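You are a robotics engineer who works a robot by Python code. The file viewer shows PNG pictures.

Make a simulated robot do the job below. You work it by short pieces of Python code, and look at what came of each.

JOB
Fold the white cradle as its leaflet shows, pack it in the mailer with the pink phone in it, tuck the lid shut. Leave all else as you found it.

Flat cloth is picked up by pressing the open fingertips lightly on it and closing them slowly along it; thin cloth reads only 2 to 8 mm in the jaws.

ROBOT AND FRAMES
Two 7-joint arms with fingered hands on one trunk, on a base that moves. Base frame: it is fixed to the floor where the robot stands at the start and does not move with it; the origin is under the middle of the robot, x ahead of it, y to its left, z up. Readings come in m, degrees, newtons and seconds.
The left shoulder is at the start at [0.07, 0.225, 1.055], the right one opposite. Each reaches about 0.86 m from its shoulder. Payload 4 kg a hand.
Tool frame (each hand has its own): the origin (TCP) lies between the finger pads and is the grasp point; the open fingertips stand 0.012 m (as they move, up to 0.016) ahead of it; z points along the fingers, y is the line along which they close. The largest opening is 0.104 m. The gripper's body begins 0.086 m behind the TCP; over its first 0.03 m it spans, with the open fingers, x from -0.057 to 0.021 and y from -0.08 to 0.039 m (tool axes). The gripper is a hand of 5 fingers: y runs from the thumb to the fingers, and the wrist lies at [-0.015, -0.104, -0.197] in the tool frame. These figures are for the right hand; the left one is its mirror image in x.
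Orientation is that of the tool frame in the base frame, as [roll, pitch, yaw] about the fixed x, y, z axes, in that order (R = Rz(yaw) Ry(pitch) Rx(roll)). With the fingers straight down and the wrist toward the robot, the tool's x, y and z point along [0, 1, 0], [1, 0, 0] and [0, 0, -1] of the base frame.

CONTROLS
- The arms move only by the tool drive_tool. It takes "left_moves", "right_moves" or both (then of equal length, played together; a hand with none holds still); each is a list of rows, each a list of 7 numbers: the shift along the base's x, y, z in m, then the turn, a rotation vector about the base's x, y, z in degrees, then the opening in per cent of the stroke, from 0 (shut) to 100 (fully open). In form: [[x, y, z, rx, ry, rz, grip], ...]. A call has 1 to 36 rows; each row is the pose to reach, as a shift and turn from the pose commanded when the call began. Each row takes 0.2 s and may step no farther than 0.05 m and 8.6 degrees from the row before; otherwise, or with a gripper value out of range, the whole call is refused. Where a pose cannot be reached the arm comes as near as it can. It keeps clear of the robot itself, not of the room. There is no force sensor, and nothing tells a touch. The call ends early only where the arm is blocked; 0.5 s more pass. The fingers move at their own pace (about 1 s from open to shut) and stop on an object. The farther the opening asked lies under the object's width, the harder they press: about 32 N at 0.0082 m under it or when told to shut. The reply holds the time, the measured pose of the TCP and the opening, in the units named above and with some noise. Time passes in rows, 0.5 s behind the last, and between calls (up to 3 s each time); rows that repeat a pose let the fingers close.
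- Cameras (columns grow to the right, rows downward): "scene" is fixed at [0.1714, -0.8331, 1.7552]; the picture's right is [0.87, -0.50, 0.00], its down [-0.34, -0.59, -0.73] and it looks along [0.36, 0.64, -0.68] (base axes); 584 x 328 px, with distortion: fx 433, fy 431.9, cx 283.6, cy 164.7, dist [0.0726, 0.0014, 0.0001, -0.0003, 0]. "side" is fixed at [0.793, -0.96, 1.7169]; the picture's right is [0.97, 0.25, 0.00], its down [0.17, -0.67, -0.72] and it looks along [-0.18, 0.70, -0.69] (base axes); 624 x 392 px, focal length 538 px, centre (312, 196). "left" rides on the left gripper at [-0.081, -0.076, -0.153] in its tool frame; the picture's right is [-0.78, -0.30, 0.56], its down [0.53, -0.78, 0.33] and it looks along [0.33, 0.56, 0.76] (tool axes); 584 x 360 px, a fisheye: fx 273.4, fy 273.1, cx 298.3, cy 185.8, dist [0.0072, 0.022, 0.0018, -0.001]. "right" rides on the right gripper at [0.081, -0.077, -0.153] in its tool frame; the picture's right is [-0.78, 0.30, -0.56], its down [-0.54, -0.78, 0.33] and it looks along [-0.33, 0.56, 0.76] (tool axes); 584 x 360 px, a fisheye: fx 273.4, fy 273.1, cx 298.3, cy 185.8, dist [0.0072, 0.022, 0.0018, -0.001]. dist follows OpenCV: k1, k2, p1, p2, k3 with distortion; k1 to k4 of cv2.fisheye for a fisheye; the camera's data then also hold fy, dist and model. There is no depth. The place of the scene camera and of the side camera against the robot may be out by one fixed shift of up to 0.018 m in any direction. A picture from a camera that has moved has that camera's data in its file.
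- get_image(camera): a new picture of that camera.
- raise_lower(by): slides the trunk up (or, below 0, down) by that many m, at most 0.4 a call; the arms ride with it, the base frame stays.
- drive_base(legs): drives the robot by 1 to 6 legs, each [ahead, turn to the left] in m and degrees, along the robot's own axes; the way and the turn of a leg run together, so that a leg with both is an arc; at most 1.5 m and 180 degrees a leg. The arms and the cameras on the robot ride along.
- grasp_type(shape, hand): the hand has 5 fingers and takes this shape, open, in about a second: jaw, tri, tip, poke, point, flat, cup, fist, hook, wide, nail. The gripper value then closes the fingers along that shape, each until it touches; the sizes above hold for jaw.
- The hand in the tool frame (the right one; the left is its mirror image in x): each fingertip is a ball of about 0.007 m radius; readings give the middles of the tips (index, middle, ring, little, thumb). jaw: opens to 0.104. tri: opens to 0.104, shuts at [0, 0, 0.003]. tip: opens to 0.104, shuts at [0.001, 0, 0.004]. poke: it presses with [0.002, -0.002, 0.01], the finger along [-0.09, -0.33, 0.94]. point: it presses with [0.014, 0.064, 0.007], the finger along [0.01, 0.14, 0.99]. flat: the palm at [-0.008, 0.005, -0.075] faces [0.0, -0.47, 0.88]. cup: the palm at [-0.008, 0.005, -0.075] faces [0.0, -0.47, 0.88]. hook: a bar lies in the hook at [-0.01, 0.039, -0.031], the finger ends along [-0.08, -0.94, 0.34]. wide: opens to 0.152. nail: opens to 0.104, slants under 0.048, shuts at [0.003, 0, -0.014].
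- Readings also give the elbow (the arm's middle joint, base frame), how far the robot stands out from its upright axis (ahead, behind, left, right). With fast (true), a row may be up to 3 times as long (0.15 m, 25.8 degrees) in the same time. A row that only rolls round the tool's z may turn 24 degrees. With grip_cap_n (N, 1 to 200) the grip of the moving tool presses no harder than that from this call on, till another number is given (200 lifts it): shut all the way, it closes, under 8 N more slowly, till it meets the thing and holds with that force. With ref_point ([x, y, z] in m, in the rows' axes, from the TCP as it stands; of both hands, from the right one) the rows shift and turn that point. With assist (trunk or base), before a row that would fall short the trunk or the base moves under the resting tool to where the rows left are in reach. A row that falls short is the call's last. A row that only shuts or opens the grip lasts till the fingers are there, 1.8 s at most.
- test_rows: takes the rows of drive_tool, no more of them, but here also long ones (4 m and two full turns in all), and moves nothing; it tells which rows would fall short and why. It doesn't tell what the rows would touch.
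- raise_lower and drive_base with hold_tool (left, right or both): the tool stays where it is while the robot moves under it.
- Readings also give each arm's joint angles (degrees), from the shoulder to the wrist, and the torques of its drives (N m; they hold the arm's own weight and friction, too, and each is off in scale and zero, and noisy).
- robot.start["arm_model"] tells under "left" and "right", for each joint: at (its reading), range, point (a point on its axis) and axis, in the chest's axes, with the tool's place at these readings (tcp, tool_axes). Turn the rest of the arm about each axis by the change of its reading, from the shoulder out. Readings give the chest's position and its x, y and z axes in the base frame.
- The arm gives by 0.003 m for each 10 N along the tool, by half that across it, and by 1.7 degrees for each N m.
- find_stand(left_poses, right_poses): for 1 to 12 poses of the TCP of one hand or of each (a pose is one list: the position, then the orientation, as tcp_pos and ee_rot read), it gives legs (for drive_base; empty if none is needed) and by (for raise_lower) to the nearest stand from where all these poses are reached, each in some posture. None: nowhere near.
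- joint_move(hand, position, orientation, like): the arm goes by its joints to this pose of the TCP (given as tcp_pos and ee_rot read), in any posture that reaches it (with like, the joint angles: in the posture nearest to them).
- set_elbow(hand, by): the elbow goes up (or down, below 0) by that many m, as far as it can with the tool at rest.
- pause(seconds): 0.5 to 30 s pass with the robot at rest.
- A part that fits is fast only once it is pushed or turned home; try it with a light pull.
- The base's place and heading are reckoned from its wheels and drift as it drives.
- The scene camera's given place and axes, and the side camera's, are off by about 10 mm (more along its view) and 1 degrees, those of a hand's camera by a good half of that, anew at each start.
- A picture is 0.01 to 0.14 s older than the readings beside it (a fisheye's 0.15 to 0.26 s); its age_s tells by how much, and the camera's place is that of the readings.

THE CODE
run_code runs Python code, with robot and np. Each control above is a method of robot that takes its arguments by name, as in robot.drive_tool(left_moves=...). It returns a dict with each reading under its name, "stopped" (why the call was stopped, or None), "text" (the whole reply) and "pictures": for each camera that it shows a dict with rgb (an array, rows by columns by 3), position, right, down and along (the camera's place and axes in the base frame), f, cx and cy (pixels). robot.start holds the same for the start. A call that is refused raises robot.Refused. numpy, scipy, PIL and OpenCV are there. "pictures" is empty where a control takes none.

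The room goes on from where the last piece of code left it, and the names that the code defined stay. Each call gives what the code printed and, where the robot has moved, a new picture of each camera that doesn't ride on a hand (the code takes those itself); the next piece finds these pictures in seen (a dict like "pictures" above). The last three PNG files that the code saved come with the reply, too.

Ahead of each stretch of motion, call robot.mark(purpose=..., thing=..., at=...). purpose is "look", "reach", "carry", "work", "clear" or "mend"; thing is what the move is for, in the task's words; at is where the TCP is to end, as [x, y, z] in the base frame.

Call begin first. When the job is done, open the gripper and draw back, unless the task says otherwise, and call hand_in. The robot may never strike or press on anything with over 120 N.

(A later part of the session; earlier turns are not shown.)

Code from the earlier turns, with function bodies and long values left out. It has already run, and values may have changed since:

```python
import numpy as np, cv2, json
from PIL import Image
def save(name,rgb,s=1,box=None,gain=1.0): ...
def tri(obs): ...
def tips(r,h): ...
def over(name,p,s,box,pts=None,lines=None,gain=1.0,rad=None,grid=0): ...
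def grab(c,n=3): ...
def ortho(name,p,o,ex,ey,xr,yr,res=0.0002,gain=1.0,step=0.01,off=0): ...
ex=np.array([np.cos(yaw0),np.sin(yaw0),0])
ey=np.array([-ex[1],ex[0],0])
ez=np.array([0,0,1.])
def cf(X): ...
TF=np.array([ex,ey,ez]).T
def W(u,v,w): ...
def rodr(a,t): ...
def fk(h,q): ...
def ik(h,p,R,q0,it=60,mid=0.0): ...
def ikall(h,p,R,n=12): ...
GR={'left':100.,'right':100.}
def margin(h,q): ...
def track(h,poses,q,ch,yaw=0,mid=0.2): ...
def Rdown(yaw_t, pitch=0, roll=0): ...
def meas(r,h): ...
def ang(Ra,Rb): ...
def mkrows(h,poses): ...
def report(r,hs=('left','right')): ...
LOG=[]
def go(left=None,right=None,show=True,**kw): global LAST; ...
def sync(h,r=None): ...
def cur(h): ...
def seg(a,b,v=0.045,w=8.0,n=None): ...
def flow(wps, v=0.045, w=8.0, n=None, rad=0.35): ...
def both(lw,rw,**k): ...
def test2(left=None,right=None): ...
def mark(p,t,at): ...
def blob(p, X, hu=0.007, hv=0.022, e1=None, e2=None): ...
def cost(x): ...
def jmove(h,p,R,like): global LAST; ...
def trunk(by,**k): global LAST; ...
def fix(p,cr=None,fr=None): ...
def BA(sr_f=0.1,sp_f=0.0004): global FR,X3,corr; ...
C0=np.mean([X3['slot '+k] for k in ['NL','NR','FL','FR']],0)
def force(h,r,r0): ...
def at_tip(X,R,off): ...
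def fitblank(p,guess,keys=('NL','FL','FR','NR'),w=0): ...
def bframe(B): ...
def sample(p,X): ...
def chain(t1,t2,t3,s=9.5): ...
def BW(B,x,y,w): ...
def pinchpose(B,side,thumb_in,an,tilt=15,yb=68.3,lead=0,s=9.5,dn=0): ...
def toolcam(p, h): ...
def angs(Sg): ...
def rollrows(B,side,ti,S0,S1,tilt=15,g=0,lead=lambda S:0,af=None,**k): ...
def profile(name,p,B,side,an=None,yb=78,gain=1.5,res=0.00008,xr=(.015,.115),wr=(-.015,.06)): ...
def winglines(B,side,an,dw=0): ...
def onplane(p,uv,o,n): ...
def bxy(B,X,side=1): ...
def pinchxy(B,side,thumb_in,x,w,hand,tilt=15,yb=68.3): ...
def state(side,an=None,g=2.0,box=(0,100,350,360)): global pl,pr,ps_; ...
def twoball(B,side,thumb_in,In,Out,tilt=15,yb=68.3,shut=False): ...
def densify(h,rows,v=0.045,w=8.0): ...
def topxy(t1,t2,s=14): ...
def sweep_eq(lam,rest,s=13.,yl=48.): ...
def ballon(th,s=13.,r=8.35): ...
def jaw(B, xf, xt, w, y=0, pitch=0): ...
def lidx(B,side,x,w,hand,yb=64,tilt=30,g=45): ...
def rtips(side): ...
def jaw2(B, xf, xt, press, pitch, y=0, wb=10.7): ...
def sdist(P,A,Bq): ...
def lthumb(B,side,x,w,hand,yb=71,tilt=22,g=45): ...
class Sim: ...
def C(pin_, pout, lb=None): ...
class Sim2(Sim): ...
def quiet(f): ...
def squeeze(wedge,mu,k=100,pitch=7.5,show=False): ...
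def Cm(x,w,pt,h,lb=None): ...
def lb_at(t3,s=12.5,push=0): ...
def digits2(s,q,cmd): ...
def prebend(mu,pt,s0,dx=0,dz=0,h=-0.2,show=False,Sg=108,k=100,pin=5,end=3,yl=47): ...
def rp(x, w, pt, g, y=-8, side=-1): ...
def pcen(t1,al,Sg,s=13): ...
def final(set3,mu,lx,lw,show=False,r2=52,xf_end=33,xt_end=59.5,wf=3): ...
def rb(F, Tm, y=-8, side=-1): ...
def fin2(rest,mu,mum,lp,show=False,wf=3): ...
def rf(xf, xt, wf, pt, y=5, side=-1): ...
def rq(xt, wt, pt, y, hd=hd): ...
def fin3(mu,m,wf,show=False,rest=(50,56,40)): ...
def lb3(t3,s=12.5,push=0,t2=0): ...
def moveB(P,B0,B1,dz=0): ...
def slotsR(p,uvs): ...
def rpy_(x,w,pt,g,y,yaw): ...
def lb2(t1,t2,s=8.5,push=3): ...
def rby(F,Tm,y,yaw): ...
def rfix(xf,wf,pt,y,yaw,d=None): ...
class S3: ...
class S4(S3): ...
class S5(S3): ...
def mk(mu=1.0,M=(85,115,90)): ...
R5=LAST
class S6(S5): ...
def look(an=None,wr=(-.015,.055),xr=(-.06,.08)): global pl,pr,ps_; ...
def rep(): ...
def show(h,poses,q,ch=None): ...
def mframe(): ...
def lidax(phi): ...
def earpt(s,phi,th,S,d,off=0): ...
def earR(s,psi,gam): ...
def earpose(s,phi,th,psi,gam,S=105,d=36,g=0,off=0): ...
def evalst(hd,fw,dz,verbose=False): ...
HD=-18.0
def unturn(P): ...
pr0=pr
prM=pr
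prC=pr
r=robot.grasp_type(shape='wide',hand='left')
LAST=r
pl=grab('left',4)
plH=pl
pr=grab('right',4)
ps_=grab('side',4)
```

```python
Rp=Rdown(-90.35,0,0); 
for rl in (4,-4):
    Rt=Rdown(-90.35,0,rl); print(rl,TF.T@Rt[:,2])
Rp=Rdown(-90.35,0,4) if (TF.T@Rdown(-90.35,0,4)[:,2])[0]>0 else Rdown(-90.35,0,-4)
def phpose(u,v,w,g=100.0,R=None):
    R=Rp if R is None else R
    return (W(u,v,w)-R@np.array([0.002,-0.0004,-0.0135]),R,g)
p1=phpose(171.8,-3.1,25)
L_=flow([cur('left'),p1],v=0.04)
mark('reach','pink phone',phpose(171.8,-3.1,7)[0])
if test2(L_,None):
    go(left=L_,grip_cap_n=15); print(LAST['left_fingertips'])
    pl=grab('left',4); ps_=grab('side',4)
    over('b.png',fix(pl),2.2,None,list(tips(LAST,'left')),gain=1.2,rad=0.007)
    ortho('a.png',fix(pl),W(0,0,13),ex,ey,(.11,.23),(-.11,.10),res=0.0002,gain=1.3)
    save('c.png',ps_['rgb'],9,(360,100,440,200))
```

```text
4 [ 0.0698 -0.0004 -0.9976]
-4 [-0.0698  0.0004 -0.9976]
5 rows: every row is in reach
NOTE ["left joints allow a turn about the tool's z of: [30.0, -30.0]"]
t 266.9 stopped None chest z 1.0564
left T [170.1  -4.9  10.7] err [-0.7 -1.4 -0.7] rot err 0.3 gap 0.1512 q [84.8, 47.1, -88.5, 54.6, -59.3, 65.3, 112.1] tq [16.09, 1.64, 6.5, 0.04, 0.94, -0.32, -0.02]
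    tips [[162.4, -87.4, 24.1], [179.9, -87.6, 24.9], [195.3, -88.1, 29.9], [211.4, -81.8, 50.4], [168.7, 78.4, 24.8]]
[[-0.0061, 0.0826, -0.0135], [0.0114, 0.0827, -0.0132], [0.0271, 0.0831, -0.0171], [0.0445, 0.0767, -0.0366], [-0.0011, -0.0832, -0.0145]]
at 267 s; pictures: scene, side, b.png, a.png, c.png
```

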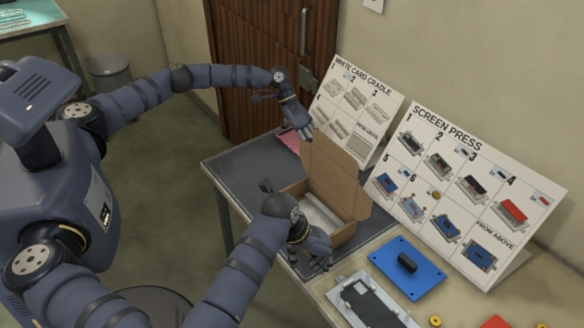

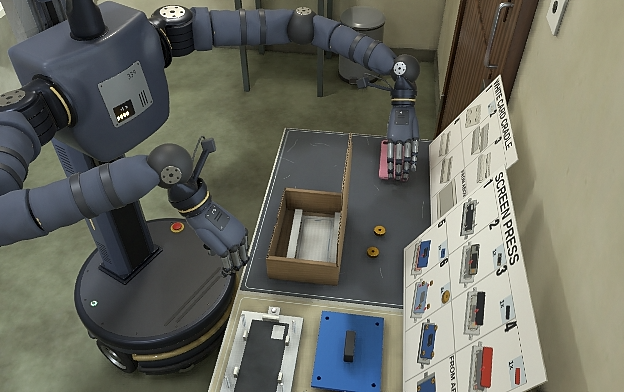

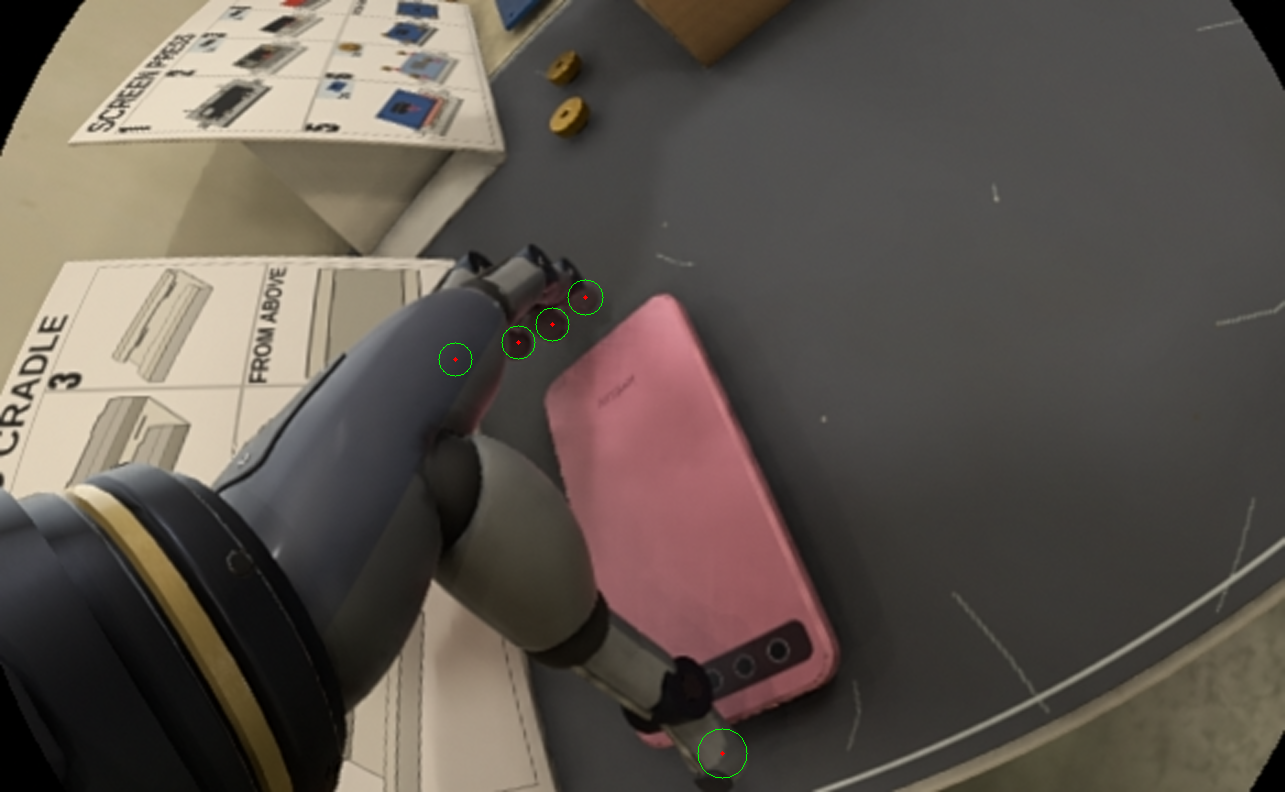

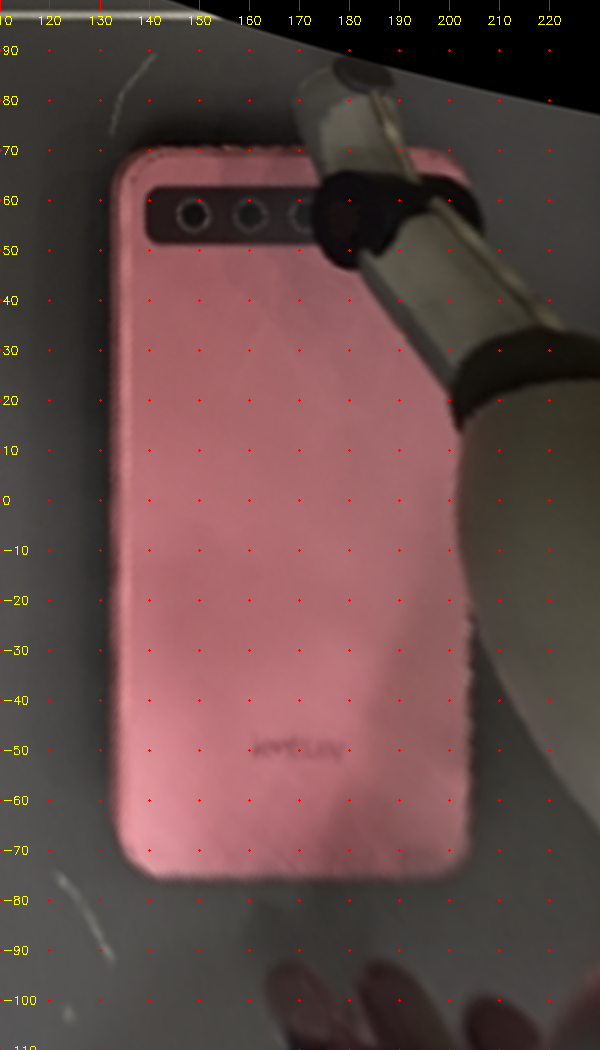

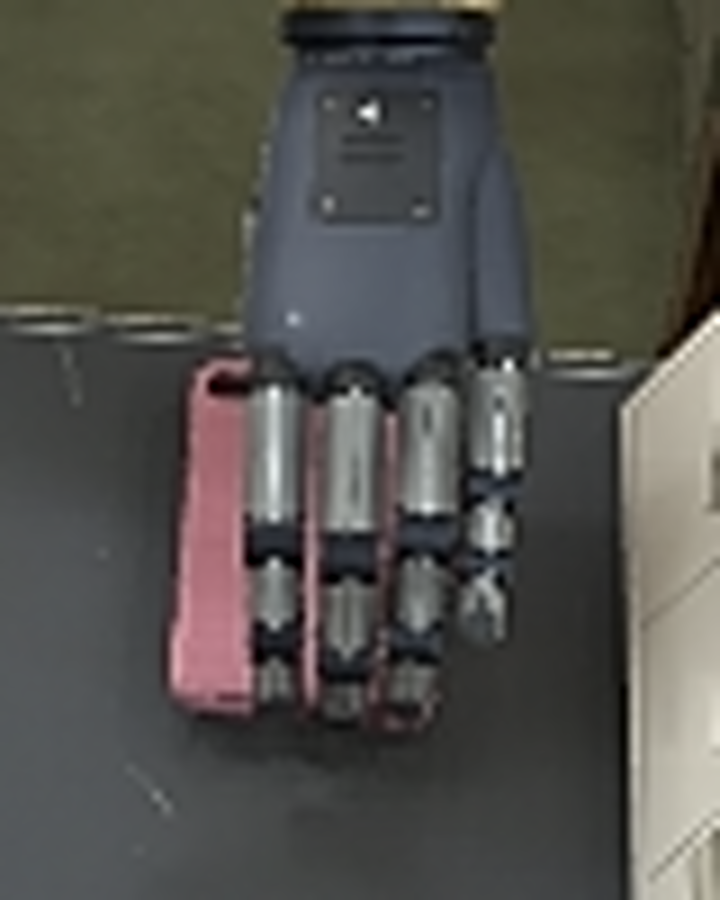

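```python
plN=pl
print(cf(np.array(fix(plN)['position'])),cf(np.array(fix(plH)['position'])))
pside=grab('side',8)
A=[ortho(None,fix(p),W(0,0,-3),ex,ey,(.08,.16),(-.14,.12),res=0.00025,gain=g_,off=o_) for p,g_,o_ in ((plN,3,30),(plH,3,30),(pr0,3,30),(prM,3,30),(pside,2.5,30))]
Image.fromarray(np.hstack(A)).save('a.png')
```

```text
[ 79.2  80.7 163.7] [ 87.1  77.6 292.4]
at 267 s; pictures: a.png
```

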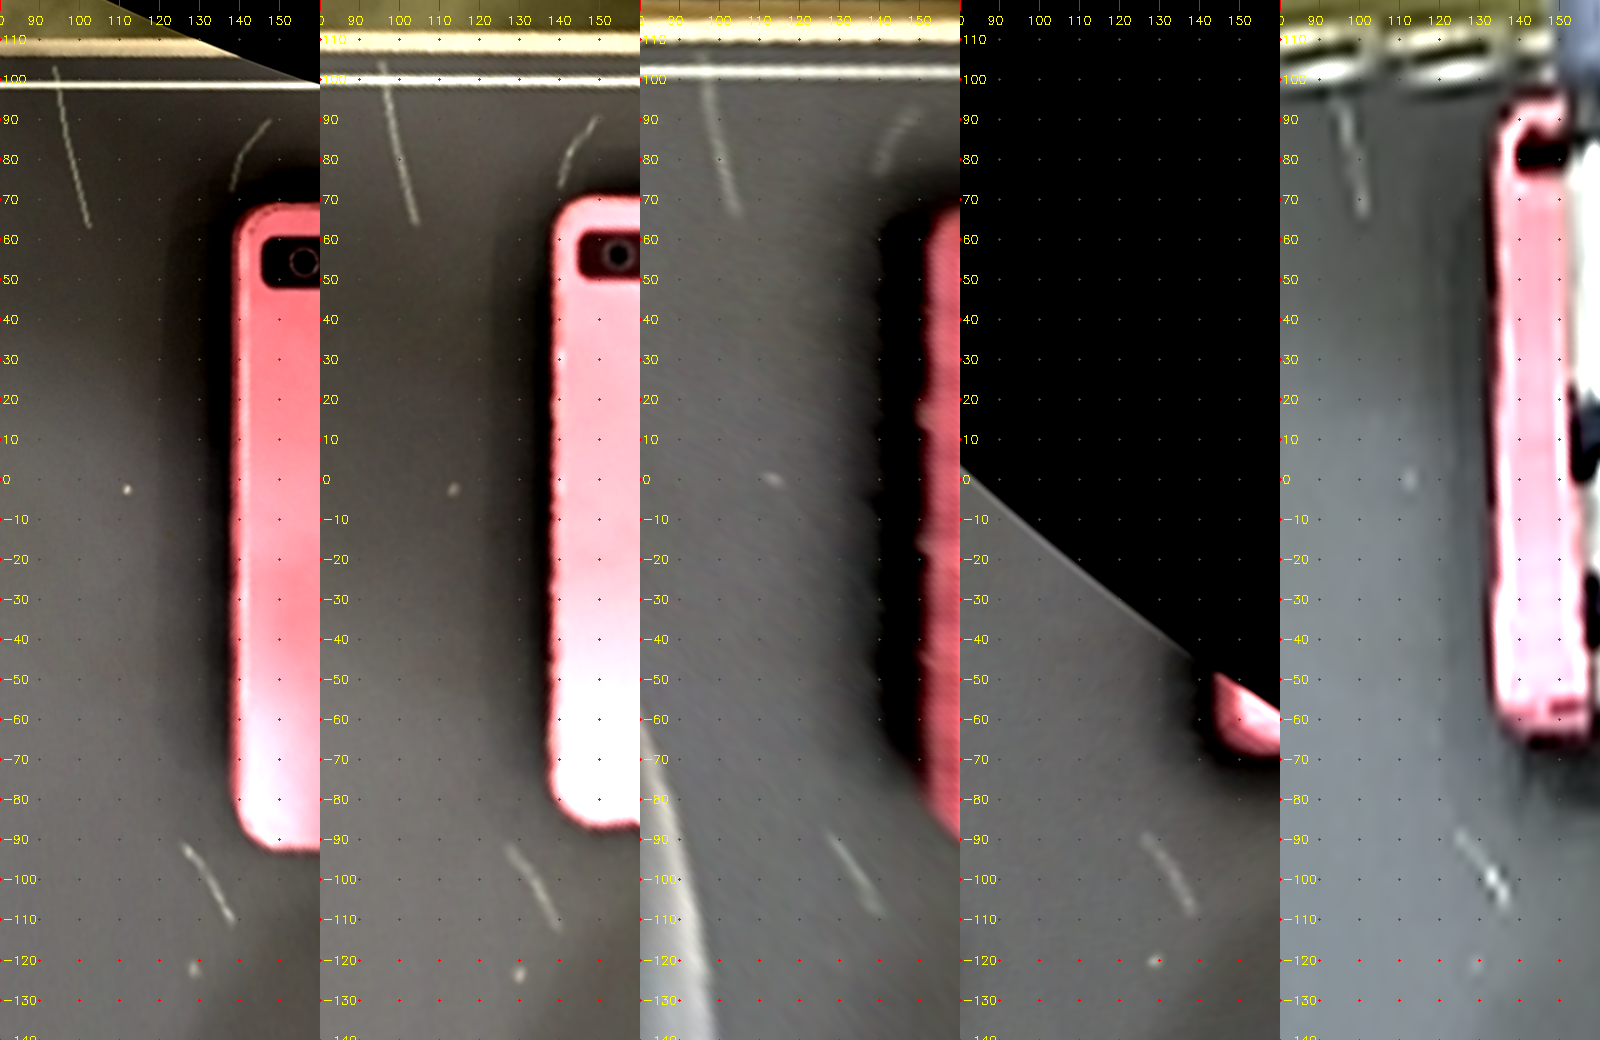

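```python
cl=cur('left')
R0=Rdown(-0.35)
a1=(W(166,-4,38),Rdown(-75),72.0); a2=(W(169,-4,44),Rdown(-20),60.0); a3=(W(171,-4,32),R0,58.0); a4=(W(171,-4,10.3),R0,58.0)
L_=flow([cl,a1,a2,a3,a4],v=0.02,w=8.0)
ch=np.array(LAST['chest position']); ql=np.array(LAST['left_joint angles'])
P=[p[:2] for p in L_[::3]+[L_[-1]]]+[(W(171,-4,100),R0),(W(0,-60,110),R0),(W(0,-300,110),R0),(W(5,-300,32),R0)]
for (p,R),(qq,e) in zip(P,track('left',P,ql,ch,yaw=-18.5)): print(cf(p),np.round(qq),'e %.4f'%e,'m %.0f'%margin('left',qq))
if test2(L_,None):
    mark('reach','pink phone',a4[0])
    go(left=L_); print(LAST['left_fingertips'])
    pl=grab('left',4); ps_=grab('side',4)
    over('b.png',fix(pl),2.2,None,list(tips(LAST,'left')),gain=1.2,rad=0.007)
    ortho('a.png',fix(ps_),W(0,-15,0),ex,ez,(.08,.28),(-.03,.13),res=0.0002,gain=1.0)
    print(force('left',LAST,R5))
```

```text
[169.6  -3.6  17.8] [ 85.  49. -89.  57. -61.  64. 118.] e 0.0000 m 51
[166.6  -4.   39.2] [ 92.  54. -96.  70. -70.  53. 150.] e 0.0001 m 22
[167.8  -4.   41.7] [ 121.   44. -147.   78.  -51.   28.  172.] e 0.0094 m 0
[169.2  -4.   42.3] [ 117.   43. -147.   69.  -38.   31.  172.] e 0.0674 m 0
[171.   -4.   19.8] [ 111.   44. -147.   65.  -29.   26.  172.] e 0.1110 m 0
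[171.   -4.   10.3] [ 110.   44. -147.   66.  -28.   24.  172.] e 0.1097 m 0
[171.  -4. 100.] [ 119.   40. -147.   58.  -30.   42.  172.] e 0.1188 m 0
[  0. -60. 110.] [ 129.   55. -147.   97.  -30.   24.  172.] e 0.1834 m 0
[   0. -300.  110.] [ 119.    1. -124.   77.   89.  -70.   98.] e 0.0002 m 23
[   5. -300.   32.] [ 106.    3. -118.   77.   74.  -73.  103.] e 0.0001 m 26
14 rows: left hand would fall short: row 7, 8, 9, 10, 11, 12, 13, 14 (row 7: joint 3, 7 at its end (1 is at the shoulder); short by 0.001 m and 3.0 degrees; another posture of the arm reaches the last pose; with assist the robot looks for a place from which the rows are in reach)
at 267 s; pictures: scene, side
```

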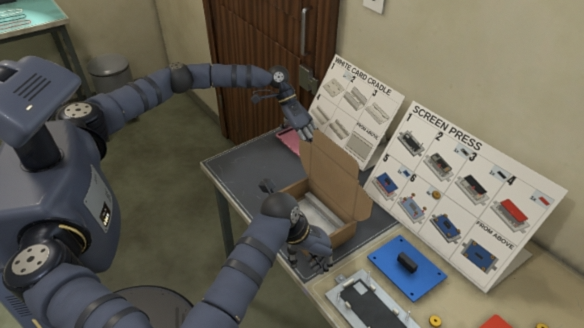

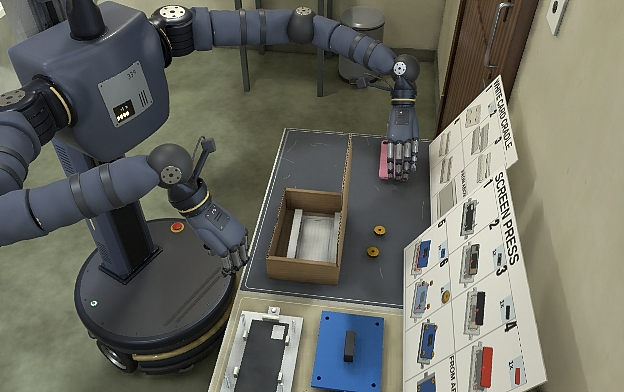

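```python
HDG=-18.5; Rb=rodr(ez,np.radians(HDG))
def fkw(h,q):
    p,R=fk(h,q)[:2]; return ch+Rb@p,Rb@R
def ikw(h,p,R,n=30): return ikall(h,Rb.T@(p-ch),Rb.T@R,n)
print(cf(fkw('left',ql)[0]))
for q in ikw('left',W(171,-4,10),R0): print(np.round(q),round(margin('left',q)))
```

```text
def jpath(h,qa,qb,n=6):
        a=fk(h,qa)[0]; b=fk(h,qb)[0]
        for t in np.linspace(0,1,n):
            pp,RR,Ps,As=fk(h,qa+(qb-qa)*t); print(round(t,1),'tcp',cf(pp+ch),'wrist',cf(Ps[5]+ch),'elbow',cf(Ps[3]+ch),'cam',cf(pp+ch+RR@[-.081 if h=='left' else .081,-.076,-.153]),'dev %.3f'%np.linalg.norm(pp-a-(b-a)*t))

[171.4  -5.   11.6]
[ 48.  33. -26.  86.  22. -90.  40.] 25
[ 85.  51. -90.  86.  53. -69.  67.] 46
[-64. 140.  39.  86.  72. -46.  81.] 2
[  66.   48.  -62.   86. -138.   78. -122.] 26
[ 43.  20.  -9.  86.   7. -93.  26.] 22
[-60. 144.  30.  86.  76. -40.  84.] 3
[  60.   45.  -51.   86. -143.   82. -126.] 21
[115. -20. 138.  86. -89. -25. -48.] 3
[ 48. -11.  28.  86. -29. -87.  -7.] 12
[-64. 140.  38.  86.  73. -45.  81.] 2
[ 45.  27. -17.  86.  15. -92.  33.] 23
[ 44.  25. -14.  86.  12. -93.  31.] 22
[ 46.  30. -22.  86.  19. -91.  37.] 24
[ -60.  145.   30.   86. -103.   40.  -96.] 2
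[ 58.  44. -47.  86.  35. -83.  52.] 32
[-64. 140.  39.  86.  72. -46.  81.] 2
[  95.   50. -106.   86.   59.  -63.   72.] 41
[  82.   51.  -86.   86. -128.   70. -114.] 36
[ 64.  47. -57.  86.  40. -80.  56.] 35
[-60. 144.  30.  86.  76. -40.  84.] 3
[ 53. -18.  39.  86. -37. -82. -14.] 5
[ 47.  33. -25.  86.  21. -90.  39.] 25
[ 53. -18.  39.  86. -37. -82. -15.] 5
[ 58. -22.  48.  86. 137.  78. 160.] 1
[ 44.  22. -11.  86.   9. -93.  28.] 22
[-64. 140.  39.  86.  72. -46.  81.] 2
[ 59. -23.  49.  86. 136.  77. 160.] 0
at 267 s; pictures: none, as the robot has not moved
```

```python
HB=np.array([[x,y,z] for x in (-.024,.058) for y in (-.07,.075) for z in (.011,-.06)]+[[x,y,-.12] for x in (-.024,.058) for y in (-.08,.04)]+[[-.081,-.076,-.153]])
def hullpts(h,p,R):
    H=HB*np.array([1 if h=='left' else -1,1,1]); return np.array([cf(p+R@x) for x in H])
def jposes(h,qs,g0,g1,n):
    from scipy.interpolate import CubicSpline
    t=np.linspace(0,1,len(qs)); cs=CubicSpline(t,np.array(qs,float),bc_type='natural')
    T=np.linspace(0,1,200); P=[fkw(h,cs(x)) for x in T]
    d=[max(np.linalg.norm(b[0]-a[0])/0.045,ang(a[1],b[1])/8.0) for a,b in zip(P,P[1:])]; s=np.concatenate([[0],np.cumsum(d)])
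    n=n or int(np.ceil(s[-1]))+1; wt=np.ones(n); wt[0]=wt[-1]=.5; tt=np.interp(np.cumsum(wt)/wt.sum()*s[-1],s,T)
    return [(*fkw(h,cs(x)),g0+(g1-g0)*min(1,2*x)) for x in tt],[cs(x) for x in tt]
def ikn(h,p,R,q,mid=0.0): return ik(h,Rb.T@(p-ch),Rb.T@R,q,it=80,mid=mid)
qb,e=ikn('left',W(169,-4,50),R0,[85,51,-90,86,53,-69,67]); qa,e2=ikn('left',W(160,0,50),Rdown(-80,5),ql); print(np.round(qa),np.round(qb),e,e2)
P,Q=jposes('left',[qa,qb],100,58,None)
for p,q in zip(P,Q):
    H=hullpts('left',p[0],p[1]); print(cf(p[0]),np.round(q),'umax %.0f wmin %.0f vmin %.0f'%(H[:,0].max(),H[:,2].min(),H[:,1].min()),np.round(TF.T@p[1][:,2],2))
```

```text
[ 87.  54. -88.  64. -59.  61. 126.] [ 88.  51. -89.  87.  56. -73.  65.] 9.611460631545385e-06 3.30022467819407e-05
[163.9 -14.3  58.3] [ 87.  54. -88.  64. -56.  58. 125.] umax 234 wmin 36 vmin -93 [ 0.04 -0.15 -0.99]
[172.3 -41.   77.4] [ 87.  53. -88.  65. -50.  51. 122.] umax 244 wmin 46 vmin -119 [ 0.1  -0.26 -0.96]
[181.7 -64.5  99. ] [ 87.  53. -88.  67. -44.  45. 118.] umax 254 wmin 59 vmin -142 [ 0.16 -0.37 -0.91]
[192.3 -84.1 122.3] [ 88.  53. -88.  68. -38.  38. 115.] umax 266 wmin 75 vmin -159 [ 0.22 -0.47 -0.86]
[204.4 -98.8 146.1] [ 88.  53. -88.  69. -32.  30. 112.] umax 279 wmin 93 vmin -170 [ 0.28 -0.54 -0.79]
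[ 218.  -108.   168.6] [ 88.  53. -88.  70. -25.  22. 108.] umax 295 wmin 111 vmin -175 [ 0.35 -0.59 -0.72]
[ 232.8 -111.4  187.6] [ 88.  53. -88.  72. -18.  14. 105.] umax 312 wmin 127 vmin -174 [ 0.42 -0.62 -0.66]
[ 247.9 -109.2  201.2] [ 88.  53. -88.  73. -11.   6. 101.] umax 328 wmin 138 vmin -167 [ 0.48 -0.62 -0.62]
[ 262.1 -102.2  207.4] [ 88.  53. -88.  75.  -4.  -3.  97.] umax 344 wmin 141 vmin -154 [ 0.54 -0.59 -0.6 ]
[273.6 -91.9 205.4] [ 88.  52. -88.  76.   3. -11.  93.] umax 356 wmin 137 vmin -139 [ 0.58 -0.54 -0.61]
[280.8 -79.7 195.8] [ 88.  52. -88.  78.  11. -20.  89.] umax 364 wmin 126 vmin -122 [ 0.59 -0.48 -0.65]
[282.7 -67.  179.8] [ 88.  52. -88.  79.  17. -28.  86.] umax 365 wmin 112 vmin -105 [ 0.58 -0.41 -0.7 ]
[278.6 -54.9 159.7] [ 88.  52. -88.  81.  24. -36.  82.] umax 360 wmin 96 vmin -89 [ 0.54 -0.35 -0.77]
[268.7 -43.7 137.3] [ 88.  52. -88.  82.  31. -43.  79.] umax 350 wmin 80 vmin -75 [ 0.48 -0.28 -0.83]
[253.4 -33.5 114.6] [ 88.  52. -88.  83.  37. -50.  75.] umax 333 wmin 66 vmin -77 [ 0.39 -0.21 -0.89]
[233.5 -24.4  93. ] [ 88.  52. -88.  84.  42. -57.  72.] umax 312 wmin 54 vmin -80 [ 0.29 -0.15 -0.94]
[209.8 -15.9  73.5] [ 88.  52. -88.  85.  48. -63.  69.] umax 287 wmin 45 vmin -82 [ 0.18 -0.09 -0.98]
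[183.1  -7.9  57. ] [ 88.  51. -89.  86.  53. -70.  66.] umax 259 wmin 40 vmin -84 [ 0.06 -0.03 -1.  ]
[169.  -4.  50.] [ 88.  51. -89.  87.  56. -73.  65.] umax 244 wmin 39 vmin -84 [ 0. -0. -1.]
at 267 s; pictures: none, as the robot has not moved
```

```python
from scipy.optimize import minimize
from scipy.interpolate import CubicSpline
qa,_=ikn('left',W(166,-3,42),Rdown(-86,6),ql); qb,_=ikn('left',W(168,-4,52),Rdown(-2,4),qb)
def hull(h,p,R): return ((p+(HB*np.array([1 if h=='left' else -1,1,1]))@R.T-C0)@TF)*1000
def cost(x):
    qs=[qa,qa+(qb-qa)/3+x[:7],qa+(qb-qa)*2/3+x[7:],qb]; cs=CubicSpline(np.linspace(0,1,4),np.array(qs),bc_type='natural')
    Q=cs(np.linspace(0,1,15)); P=[fkw('left',q) for q in Q]
    c=sum((np.linalg.norm(b[0]-a[0])/0.03)**2+(ang(a[1],b[1])/8)**2 for a,b in zip(P,P[1:]))+np.sum((np.diff(Q,axis=0)/12)**2)
    for p,R in P[1:-1]:
        H=hull('left',p,R); c+=0.02*(np.sum(np.maximum(0,H[:,0]-243-0.25*H[:,2])**2)+np.sum(np.maximum(0,32-H[:,2])**2)+np.sum(np.maximum(0,-115-H[:,1])**2))
    c+=sum(max(0,20-margin('left',q))**2*.05 for q in Q)
    return c
res=minimize(cost,np.zeros(14),method='BFGS',options=dict(maxiter=40,eps=0.05)); x=res.x
P,Q=jposes('left',[qa,qa+(qb-qa)/3+x[:7],qa+(qb-qa)*2/3+x[7:],qb],85,58,None)
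for p,q in zip(P,Q):
    H=hull('left',p[0],p[1]); print(cf(p[0]),np.round(q),'umax %.0f wmin %.0f vmin %.0f'%(H[:,0].max(),H[:,2].min(),H[:,1].min()),np.round(TF.T@p[1][:,2],2))
L_=[(W(168,-4,26),Rdown(-89,2),100.0),(*fkw('left',qa),88.0)]+P+[(W(170.5,-4,38),Rdown(-0.6,1),58.0),(W(171,-4,20),R0,58.0),(W(171,-4,10.3),R0,58.0)]
test2(L_,None)
```

```text
[168.1  -6.3  49.1] [ 87.  52. -90.  59. -50.  61. 115.] umax 233 wmin 27 vmin -84 [ 0.04 -0.16 -0.99]
[170.8  -9.8  60.4] [ 91.  56. -97.  64. -42.  52. 113.] umax 240 wmin 30 vmin -88 [ 0.09 -0.25 -0.96]
[173.  -11.1  68.4] [  93.   59. -102.   69.  -33.   43.  111.] umax 247 wmin 32 vmin -89 [ 0.14 -0.34 -0.93]
[175.7 -11.8  74.4] [  95.   62. -107.   74.  -26.   35.  108.] umax 254 wmin 33 vmin -88 [ 0.19 -0.41 -0.89]
[179.2 -13.2  79.7] [  96.   64. -109.   79.  -18.   26.  105.] umax 261 wmin 34 vmin -87 [ 0.24 -0.46 -0.86]
[183.1 -16.4  85.2] [  96.   66. -110.   83.  -11.   16.  101.] umax 268 wmin 36 vmin -86 [ 0.31 -0.49 -0.82]
[186.5 -21.8  91.1] [  95.   67. -109.   88.   -4.    5.   96.] umax 274 wmin 38 vmin -88 [ 0.38 -0.49 -0.79]
[188.3 -27.2  95.8] [  92.   67. -105.   93.    3.   -6.   91.] umax 276 wmin 41 vmin -88 [ 0.44 -0.46 -0.77]
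[187.3 -30.   96.7] [  89.   67. -100.   98.   11.  -19.   84.] umax 276 wmin 42 vmin -87 [ 0.48 -0.4  -0.78]
[183.9 -29.2  92.5] [ 86.  66. -95. 101.  18. -30.  79.] umax 272 wmin 40 vmin -82 [ 0.48 -0.32 -0.82]
[180.6 -25.1  84.3] [ 84.  64. -92. 102.  25. -40.  74.] umax 269 wmin 37 vmin -74 [ 0.44 -0.24 -0.86]
[178.6 -19.4  74.6] [ 84.  62. -90. 101.  31. -48.  72.] umax 266 wmin 33 vmin -64 [ 0.38 -0.17 -0.91]
[177.  -13.7  65.5] [ 84.  60. -89.  99.  37. -55.  70.] umax 263 wmin 30 vmin -60 [ 0.31 -0.11 -0.95]
[174.9  -8.8  58.2] [ 86.  57. -88.  96.  43. -62.  68.] umax 258 wmin 30 vmin -69 [ 0.22 -0.06 -0.97]
[171.1  -5.2  53.4] [ 87.  55. -89.  93.  49. -68.  68.] umax 251 wmin 33 vmin -78 [ 0.12 -0.02 -0.99]
[168.  -4.  52.] [ 88.  53. -89.  91.  52. -71.  67.] umax 246 wmin 36 vmin -82 [ 0.07 -0.   -1.  ]
21 rows: every row is in reach
at 267 s; pictures: scene, side
```

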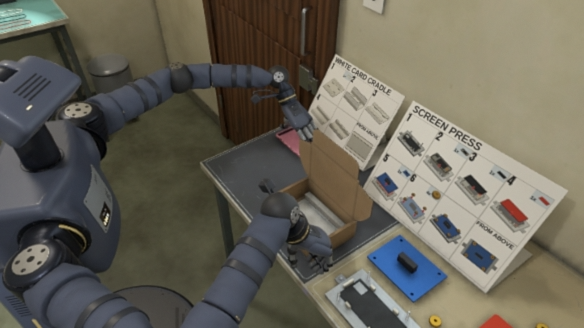

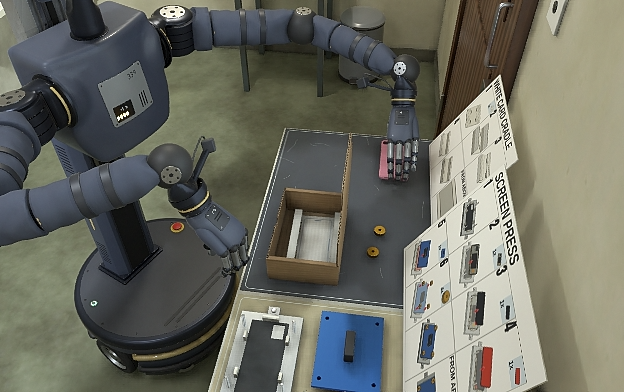

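```python
psc=grab('scene',2)
Xt,e1=tri([(fix(pside),(503,74)),(fix(psc),(336,54))]); Xb,e2=tri([(fix(pside),(430,142)),(fix(psc),(303,122))]); print(cf(Xt),cf(Xb),e1,e2)
a_,b_=cf(Xb),cf(Xt); sl=(b_[0]-a_[0])/(b_[2]-a_[2])
dmin=min(((a_[0]+sl*(H[:,2]-a_[2])-H[:,0])/np.hypot(1,sl)).min() for H in [hull('left',p[0],p[1]) for p in L_]); print('clear',dmin)
if dmin>8:
    mark('reach','pink phone',L_[-1][0])
    go(left=L_); print(LAST['left_fingertips'])
    pl=grab('left',4); ps_=grab('side',4)
    over('b.png',fix(pl),2.2,None,list(tips(LAST,'left')),gain=1.2,rad=0.007)
    ortho('a.png',fix(ps_),W(0,-15,0),ex,ez,(.08,.28),(-.03,.13),res=0.0002,gain=1.0)
```

```text
[398.5  85.1 222.2] [261.   80.5   5.8] [array([-0.4,  1.1]), array([-0.1, -0.8])] [array([-0.7,  1.8]), array([-0.2, -1.4])]
clear 8.876684518215221
NOTE ["left joints allow a turn about the tool's z of: [110.0, -100.0]"]
t 271.7 stopped None chest z 1.0562
left T [170.9  -4.   10.4] err [-0.1  0.   0.1] rot err 0.1 gap 0.0909 q [110.8, 44.2, -130.7, 85.9, 67.9, -51.6, 78.5] tq [15.89, -1.17, 5.96, -1.95, -0.5, 0.34, 0.04]
    tips [[221.8, -10.4, 5.3], [221.7, 5.8, 7.1], [223.9, 22.4, 10.3], [223.3, 39.3, 26.4], [118.6, -4.1, 7.2]]
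[[-0.0061, 0.051, 0.0052], [0.0101, 0.0508, 0.0034], [0.0267, 0.0529, 0.0002], [0.0436, 0.0522, -0.0159], [-0.0005, -0.0523, 0.0031]]
at 272 s; pictures: scene, side, b.png, a.png
```

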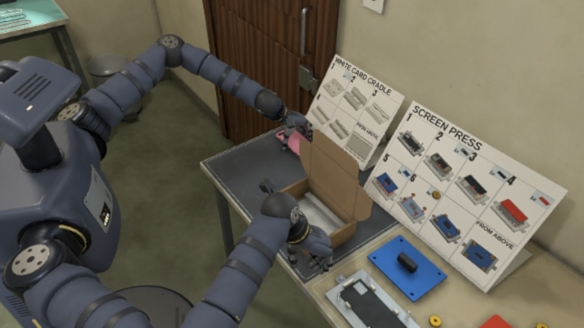

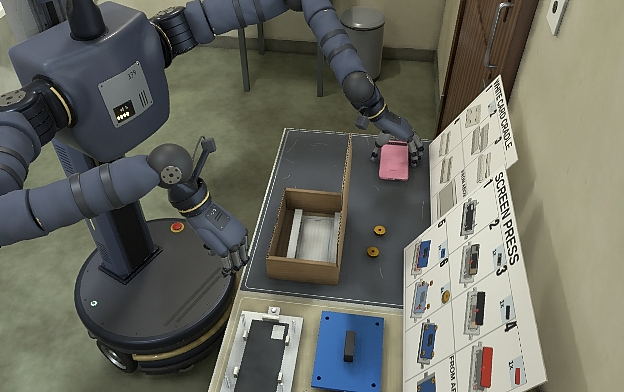

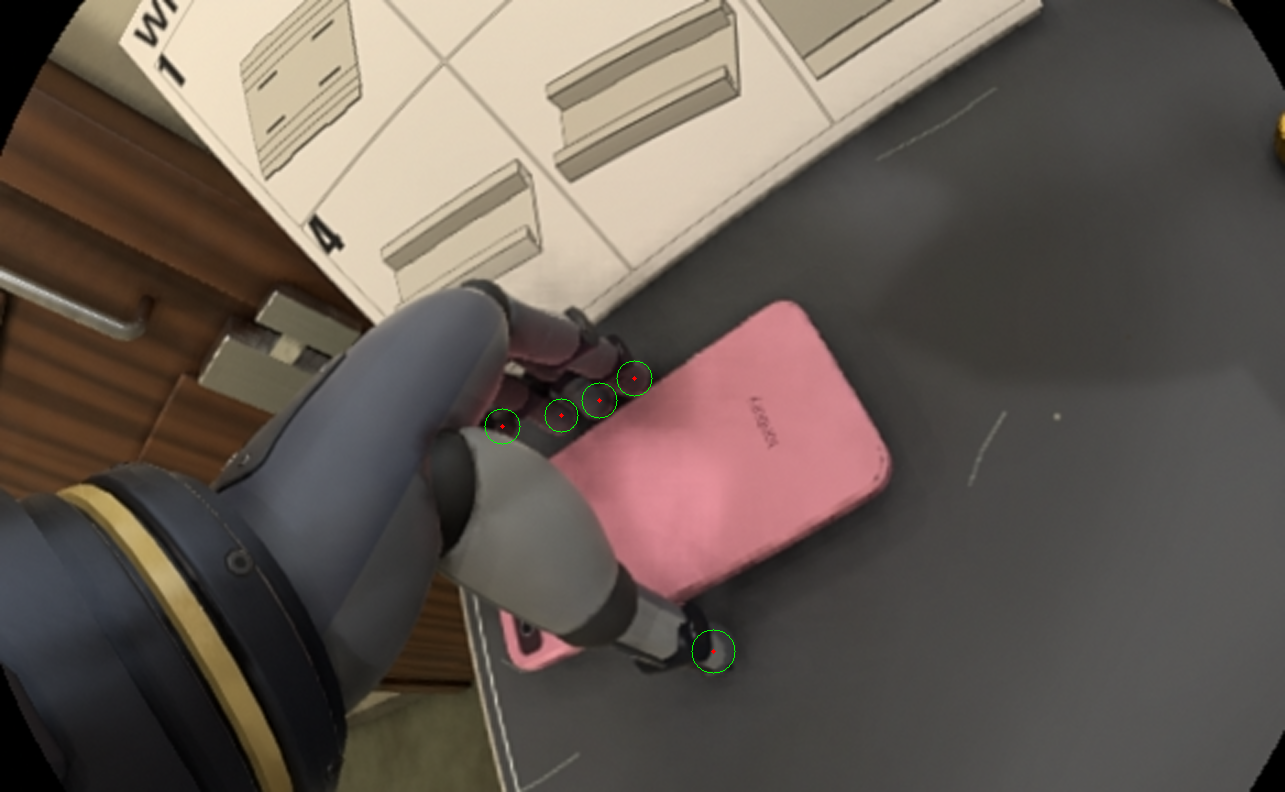

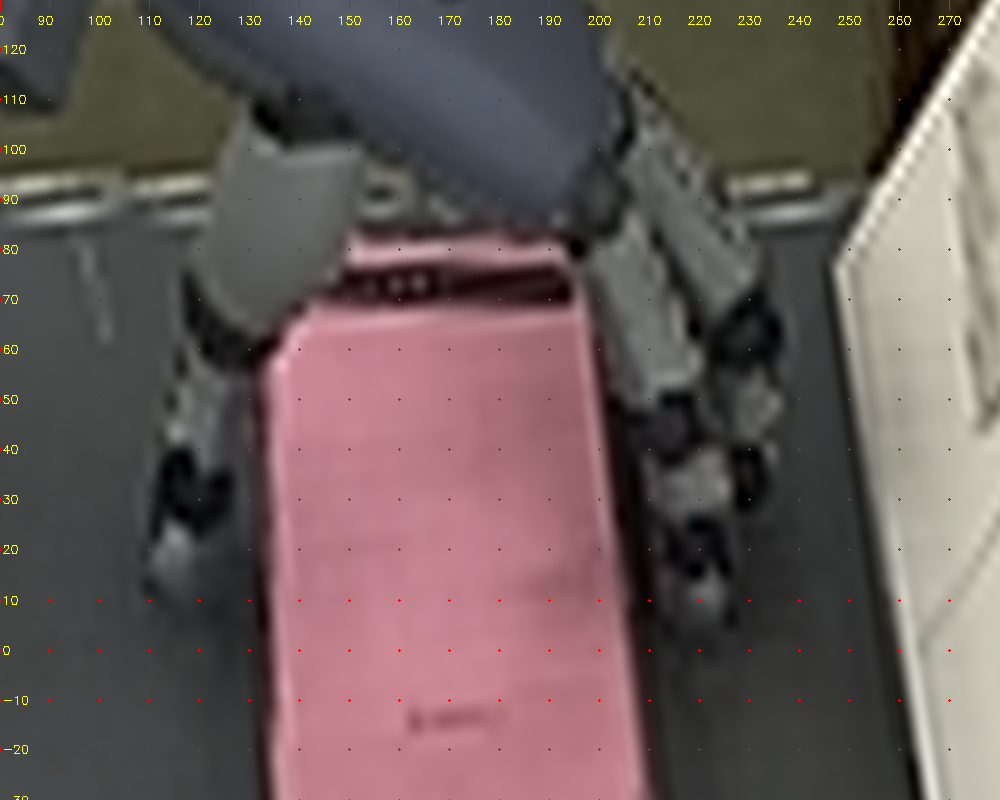

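```python
plG=pl; print(cf(np.array(fix(plG)['position'])))
A=[ortho(None,fix(p),W(0,0,w_),ex,ey,(.10,.22),(-.13,.03),res=0.00025,gain=1.6) for p,w_ in ((plG,11),(plN,11),(plG,-3),(plN,-3))]
Image.fromarray(np.hstack(A)).save('a.png')
pr=grab('right',4); print(cf(np.array(fix(pr)['position'])))
A=[ortho(None,fix(pr),W(0,0,w_),ex,ey,(-.10,.09),(-.43,-.17),res=0.0003,gain=1.5) for w_ in (60,22)]
Image.fromarray(np.hstack(A)).save('b.png')
over('c.png',fix(plG),8,(290,130,420,300),None,gain=1.5)
```

```text
[ 87.4 -85.2 168.9]
[-165.5 -366.2  274.4]
at 272 s; pictures: a.png, b.png, c.png
```

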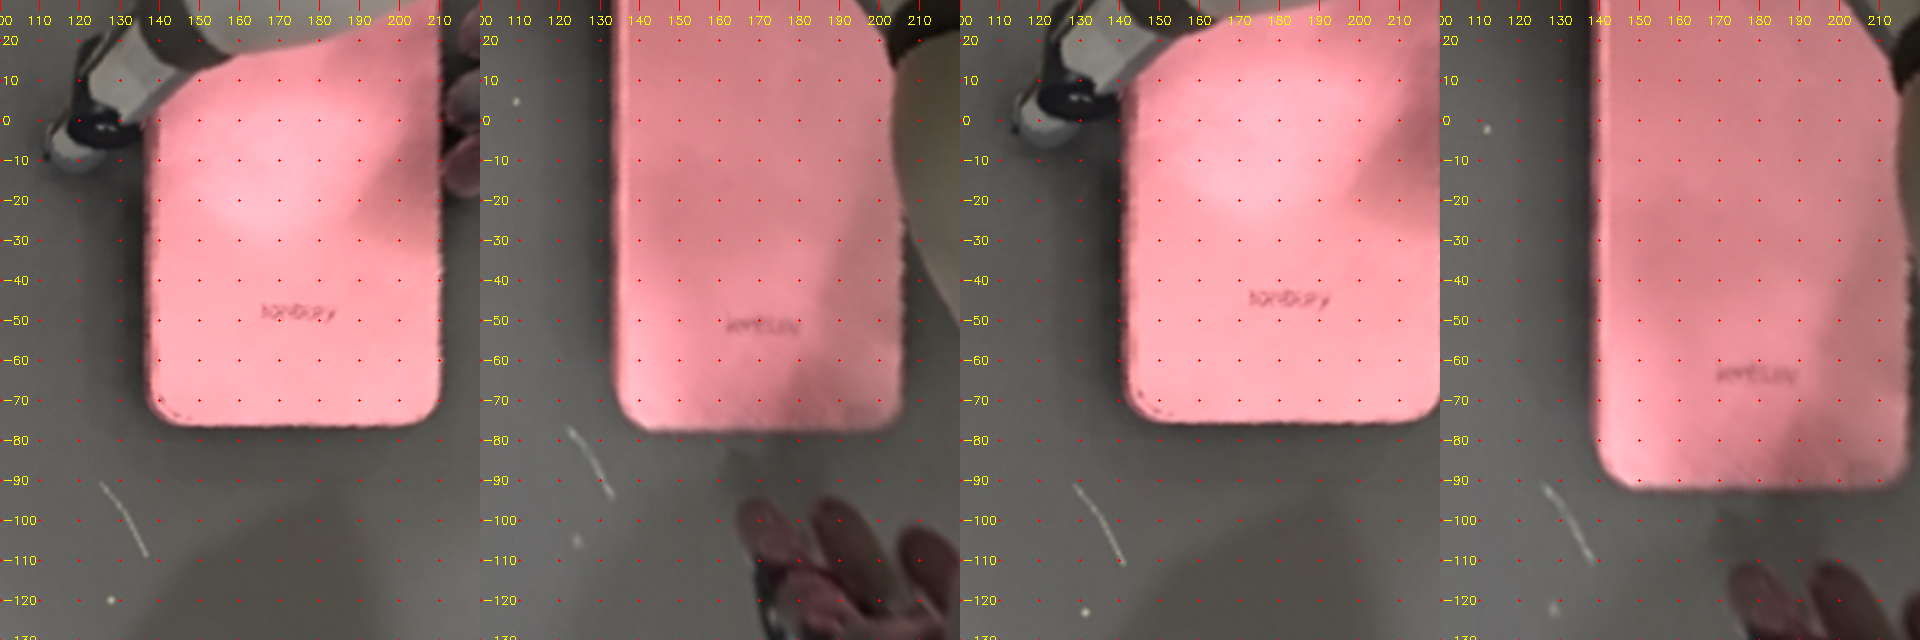

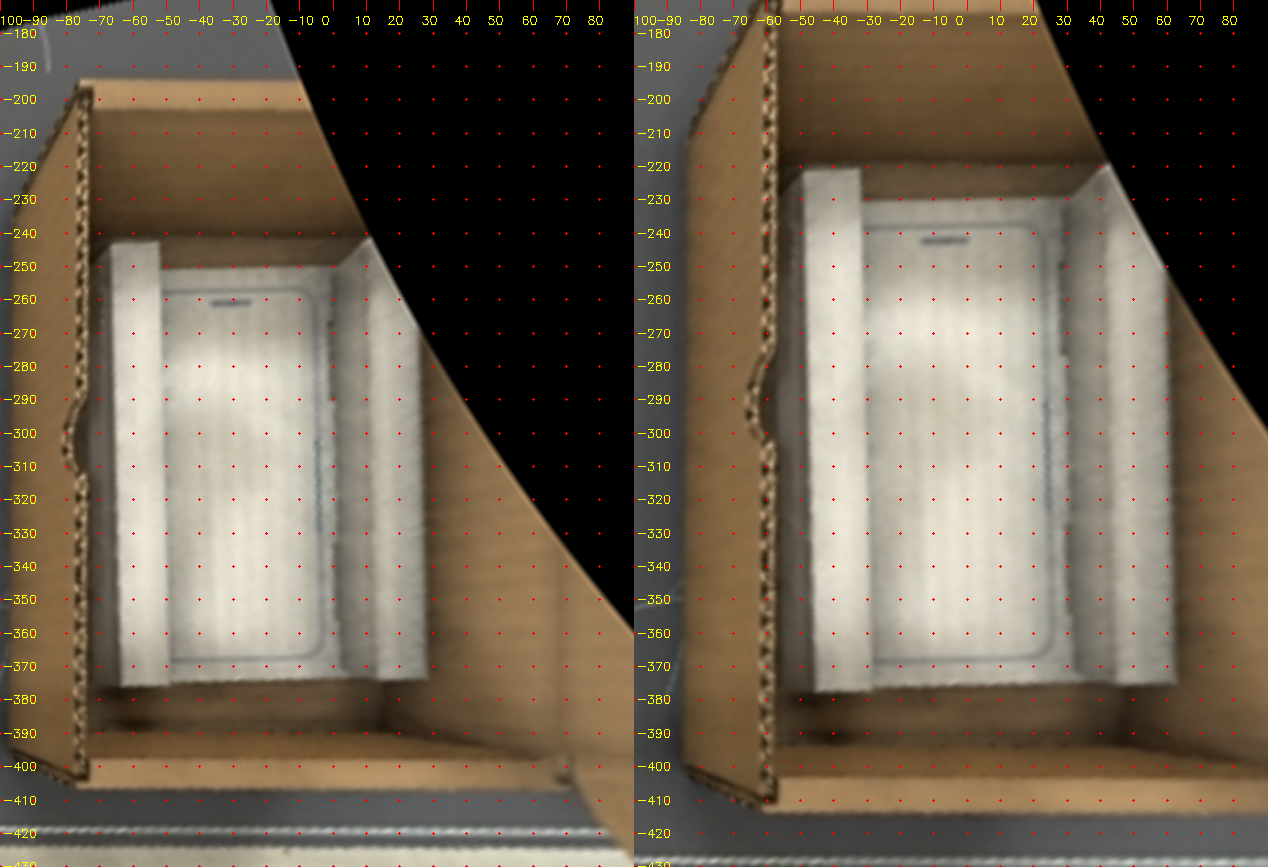

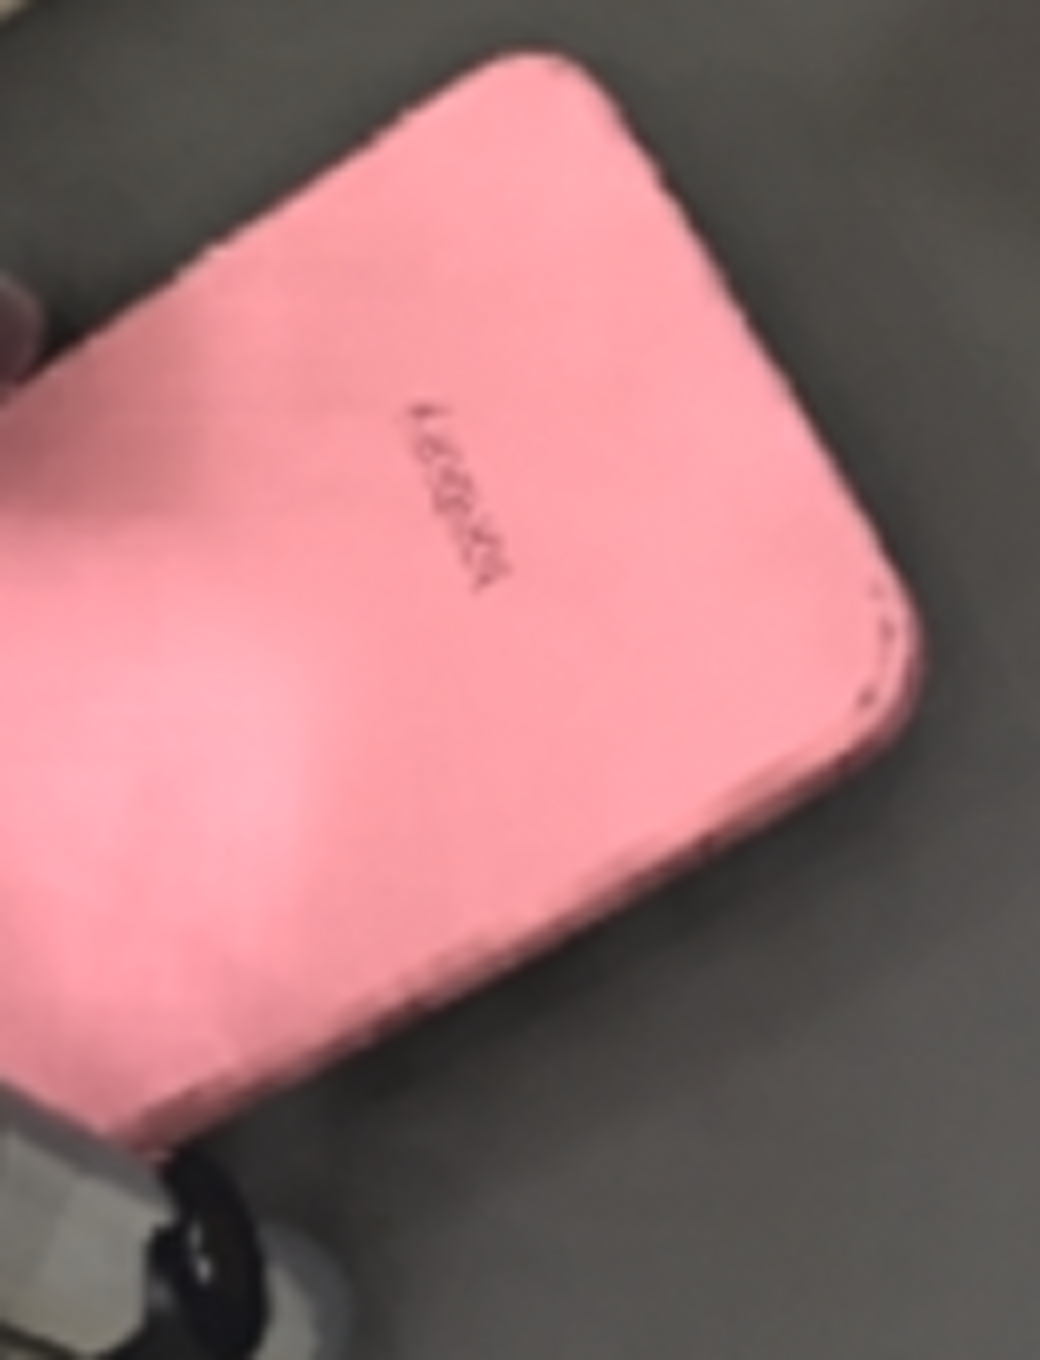

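```python
def gam(p,g=0.45):
    q=dict(fix(p)); q['rgb']=255*(np.asarray(p['rgb'],float).clip(0,255)/255)**g; return q
over('a.png',gam(pr0),10,(345,5,455,120),None,gain=1.2)
im=ortho(None,fix(pr0),W(0,0,-3),ex,ey,(.11,.18),(-.04,.04),res=0.001,step=1).astype(float)
print([ (110+i,np.round(im[30:75,i].mean(0)).tolist()) for i in range(0,60,2)])
im=ortho(None,fix(plG),W(0,0,-3),ex,ey,(.11,.18),(-.06,-.02),res=0.0005,step=1).astype(float)
print([ (110+i/2,np.round(im[30:75,i].mean(0)).tolist()) for i in range(30,74,2)])
over('b.png',gam(plG),8,(290,130,420,300),None,gain=1.2)
over('c.png',gam(prM),14,(170,0,230,30),None,gain=1.2)
```

```text
[(110, [64.0, 64.0, 64.0]), (112, [65.0, 64.0, 64.0]), (114, [85.0, 85.0, 56.0]), (116, [71.0, 71.0, 59.0]), (118, [83.0, 82.0, 54.0]), (120, [60.0, 60.0, 59.0]), (122, [59.0, 58.0, 58.0]), (124, [57.0, 56.0, 56.0]), (126, [55.0, 55.0, 54.0]), (128, [53.0, 53.0, 52.0]), (130, [51.0, 50.0, 50.0]), (132, [47.0, 46.0, 46.0]), (134, [44.0, 43.0, 43.0]), (136, [41.0, 41.0, 40.0]), (138, [38.0, 37.0, 37.0]), (140, [31.0, 31.0, 30.0]), (142, [25.0, 24.0, 23.0]), (144, [21.0, 20.0, 19.0]), (146, [21.0, 18.0, 17.0]), (148, [25.0, 18.0, 18.0]), (150, [39.0, 25.0, 25.0]), (152, [63.0, 40.0, 42.0]), (154, [86.0, 56.0, 59.0]), (156, [96.0, 60.0, 64.0]), (158, [99.0, 59.0, 63.0]), (160, [111.0, 67.0, 71.0]), (162, [140.0, 92.0, 96.0]), (164, [168.0, 116.0, 121.0]), (166, [180.0, 125.0, 131.0]), (168, [183.0, 126.0, 132.0])]
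[(125.0, [50.0, 48.0, 47.0]), (126.0, [49.0, 47.0, 46.0]), (127.0, [49.0, 46.0, 45.0]), (128.0, [48.0, 46.0, 45.0]), (129.0, [47.0, 45.0, 44.0]), (130.0, [46.0, 44.0, 43.0]), (131.0, [45.0, 43.0, 42.0]), (132.0, [42.0, 40.0, 40.0]), (133.0, [40.0, 38.0, 38.0]), (134.0, [39.0, 37.0, 36.0]), (135.0, [36.0, 34.0, 33.0]), (136.0, [33.0, 31.0, 31.0]), (137.0, [32.0, 31.0, 30.0]), (138.0, [30.0, 29.0, 29.0]), (139.0, [30.0, 26.0, 25.0]), (140.0, [47.0, 33.0, 33.0]), (141.0, [79.0, 48.0, 50.0]), (142.0, [115.0, 69.0, 71.0]), (143.0, [151.0, 95.0, 98.0]), (144.0, [161.0, 100.0, 104.0]), (145.0, [171.0, 108.0, 113.0]), (146.0, [172.0, 109.0, 114.0])]
at 272 s; pictures: a.png, b.png, c.png
```

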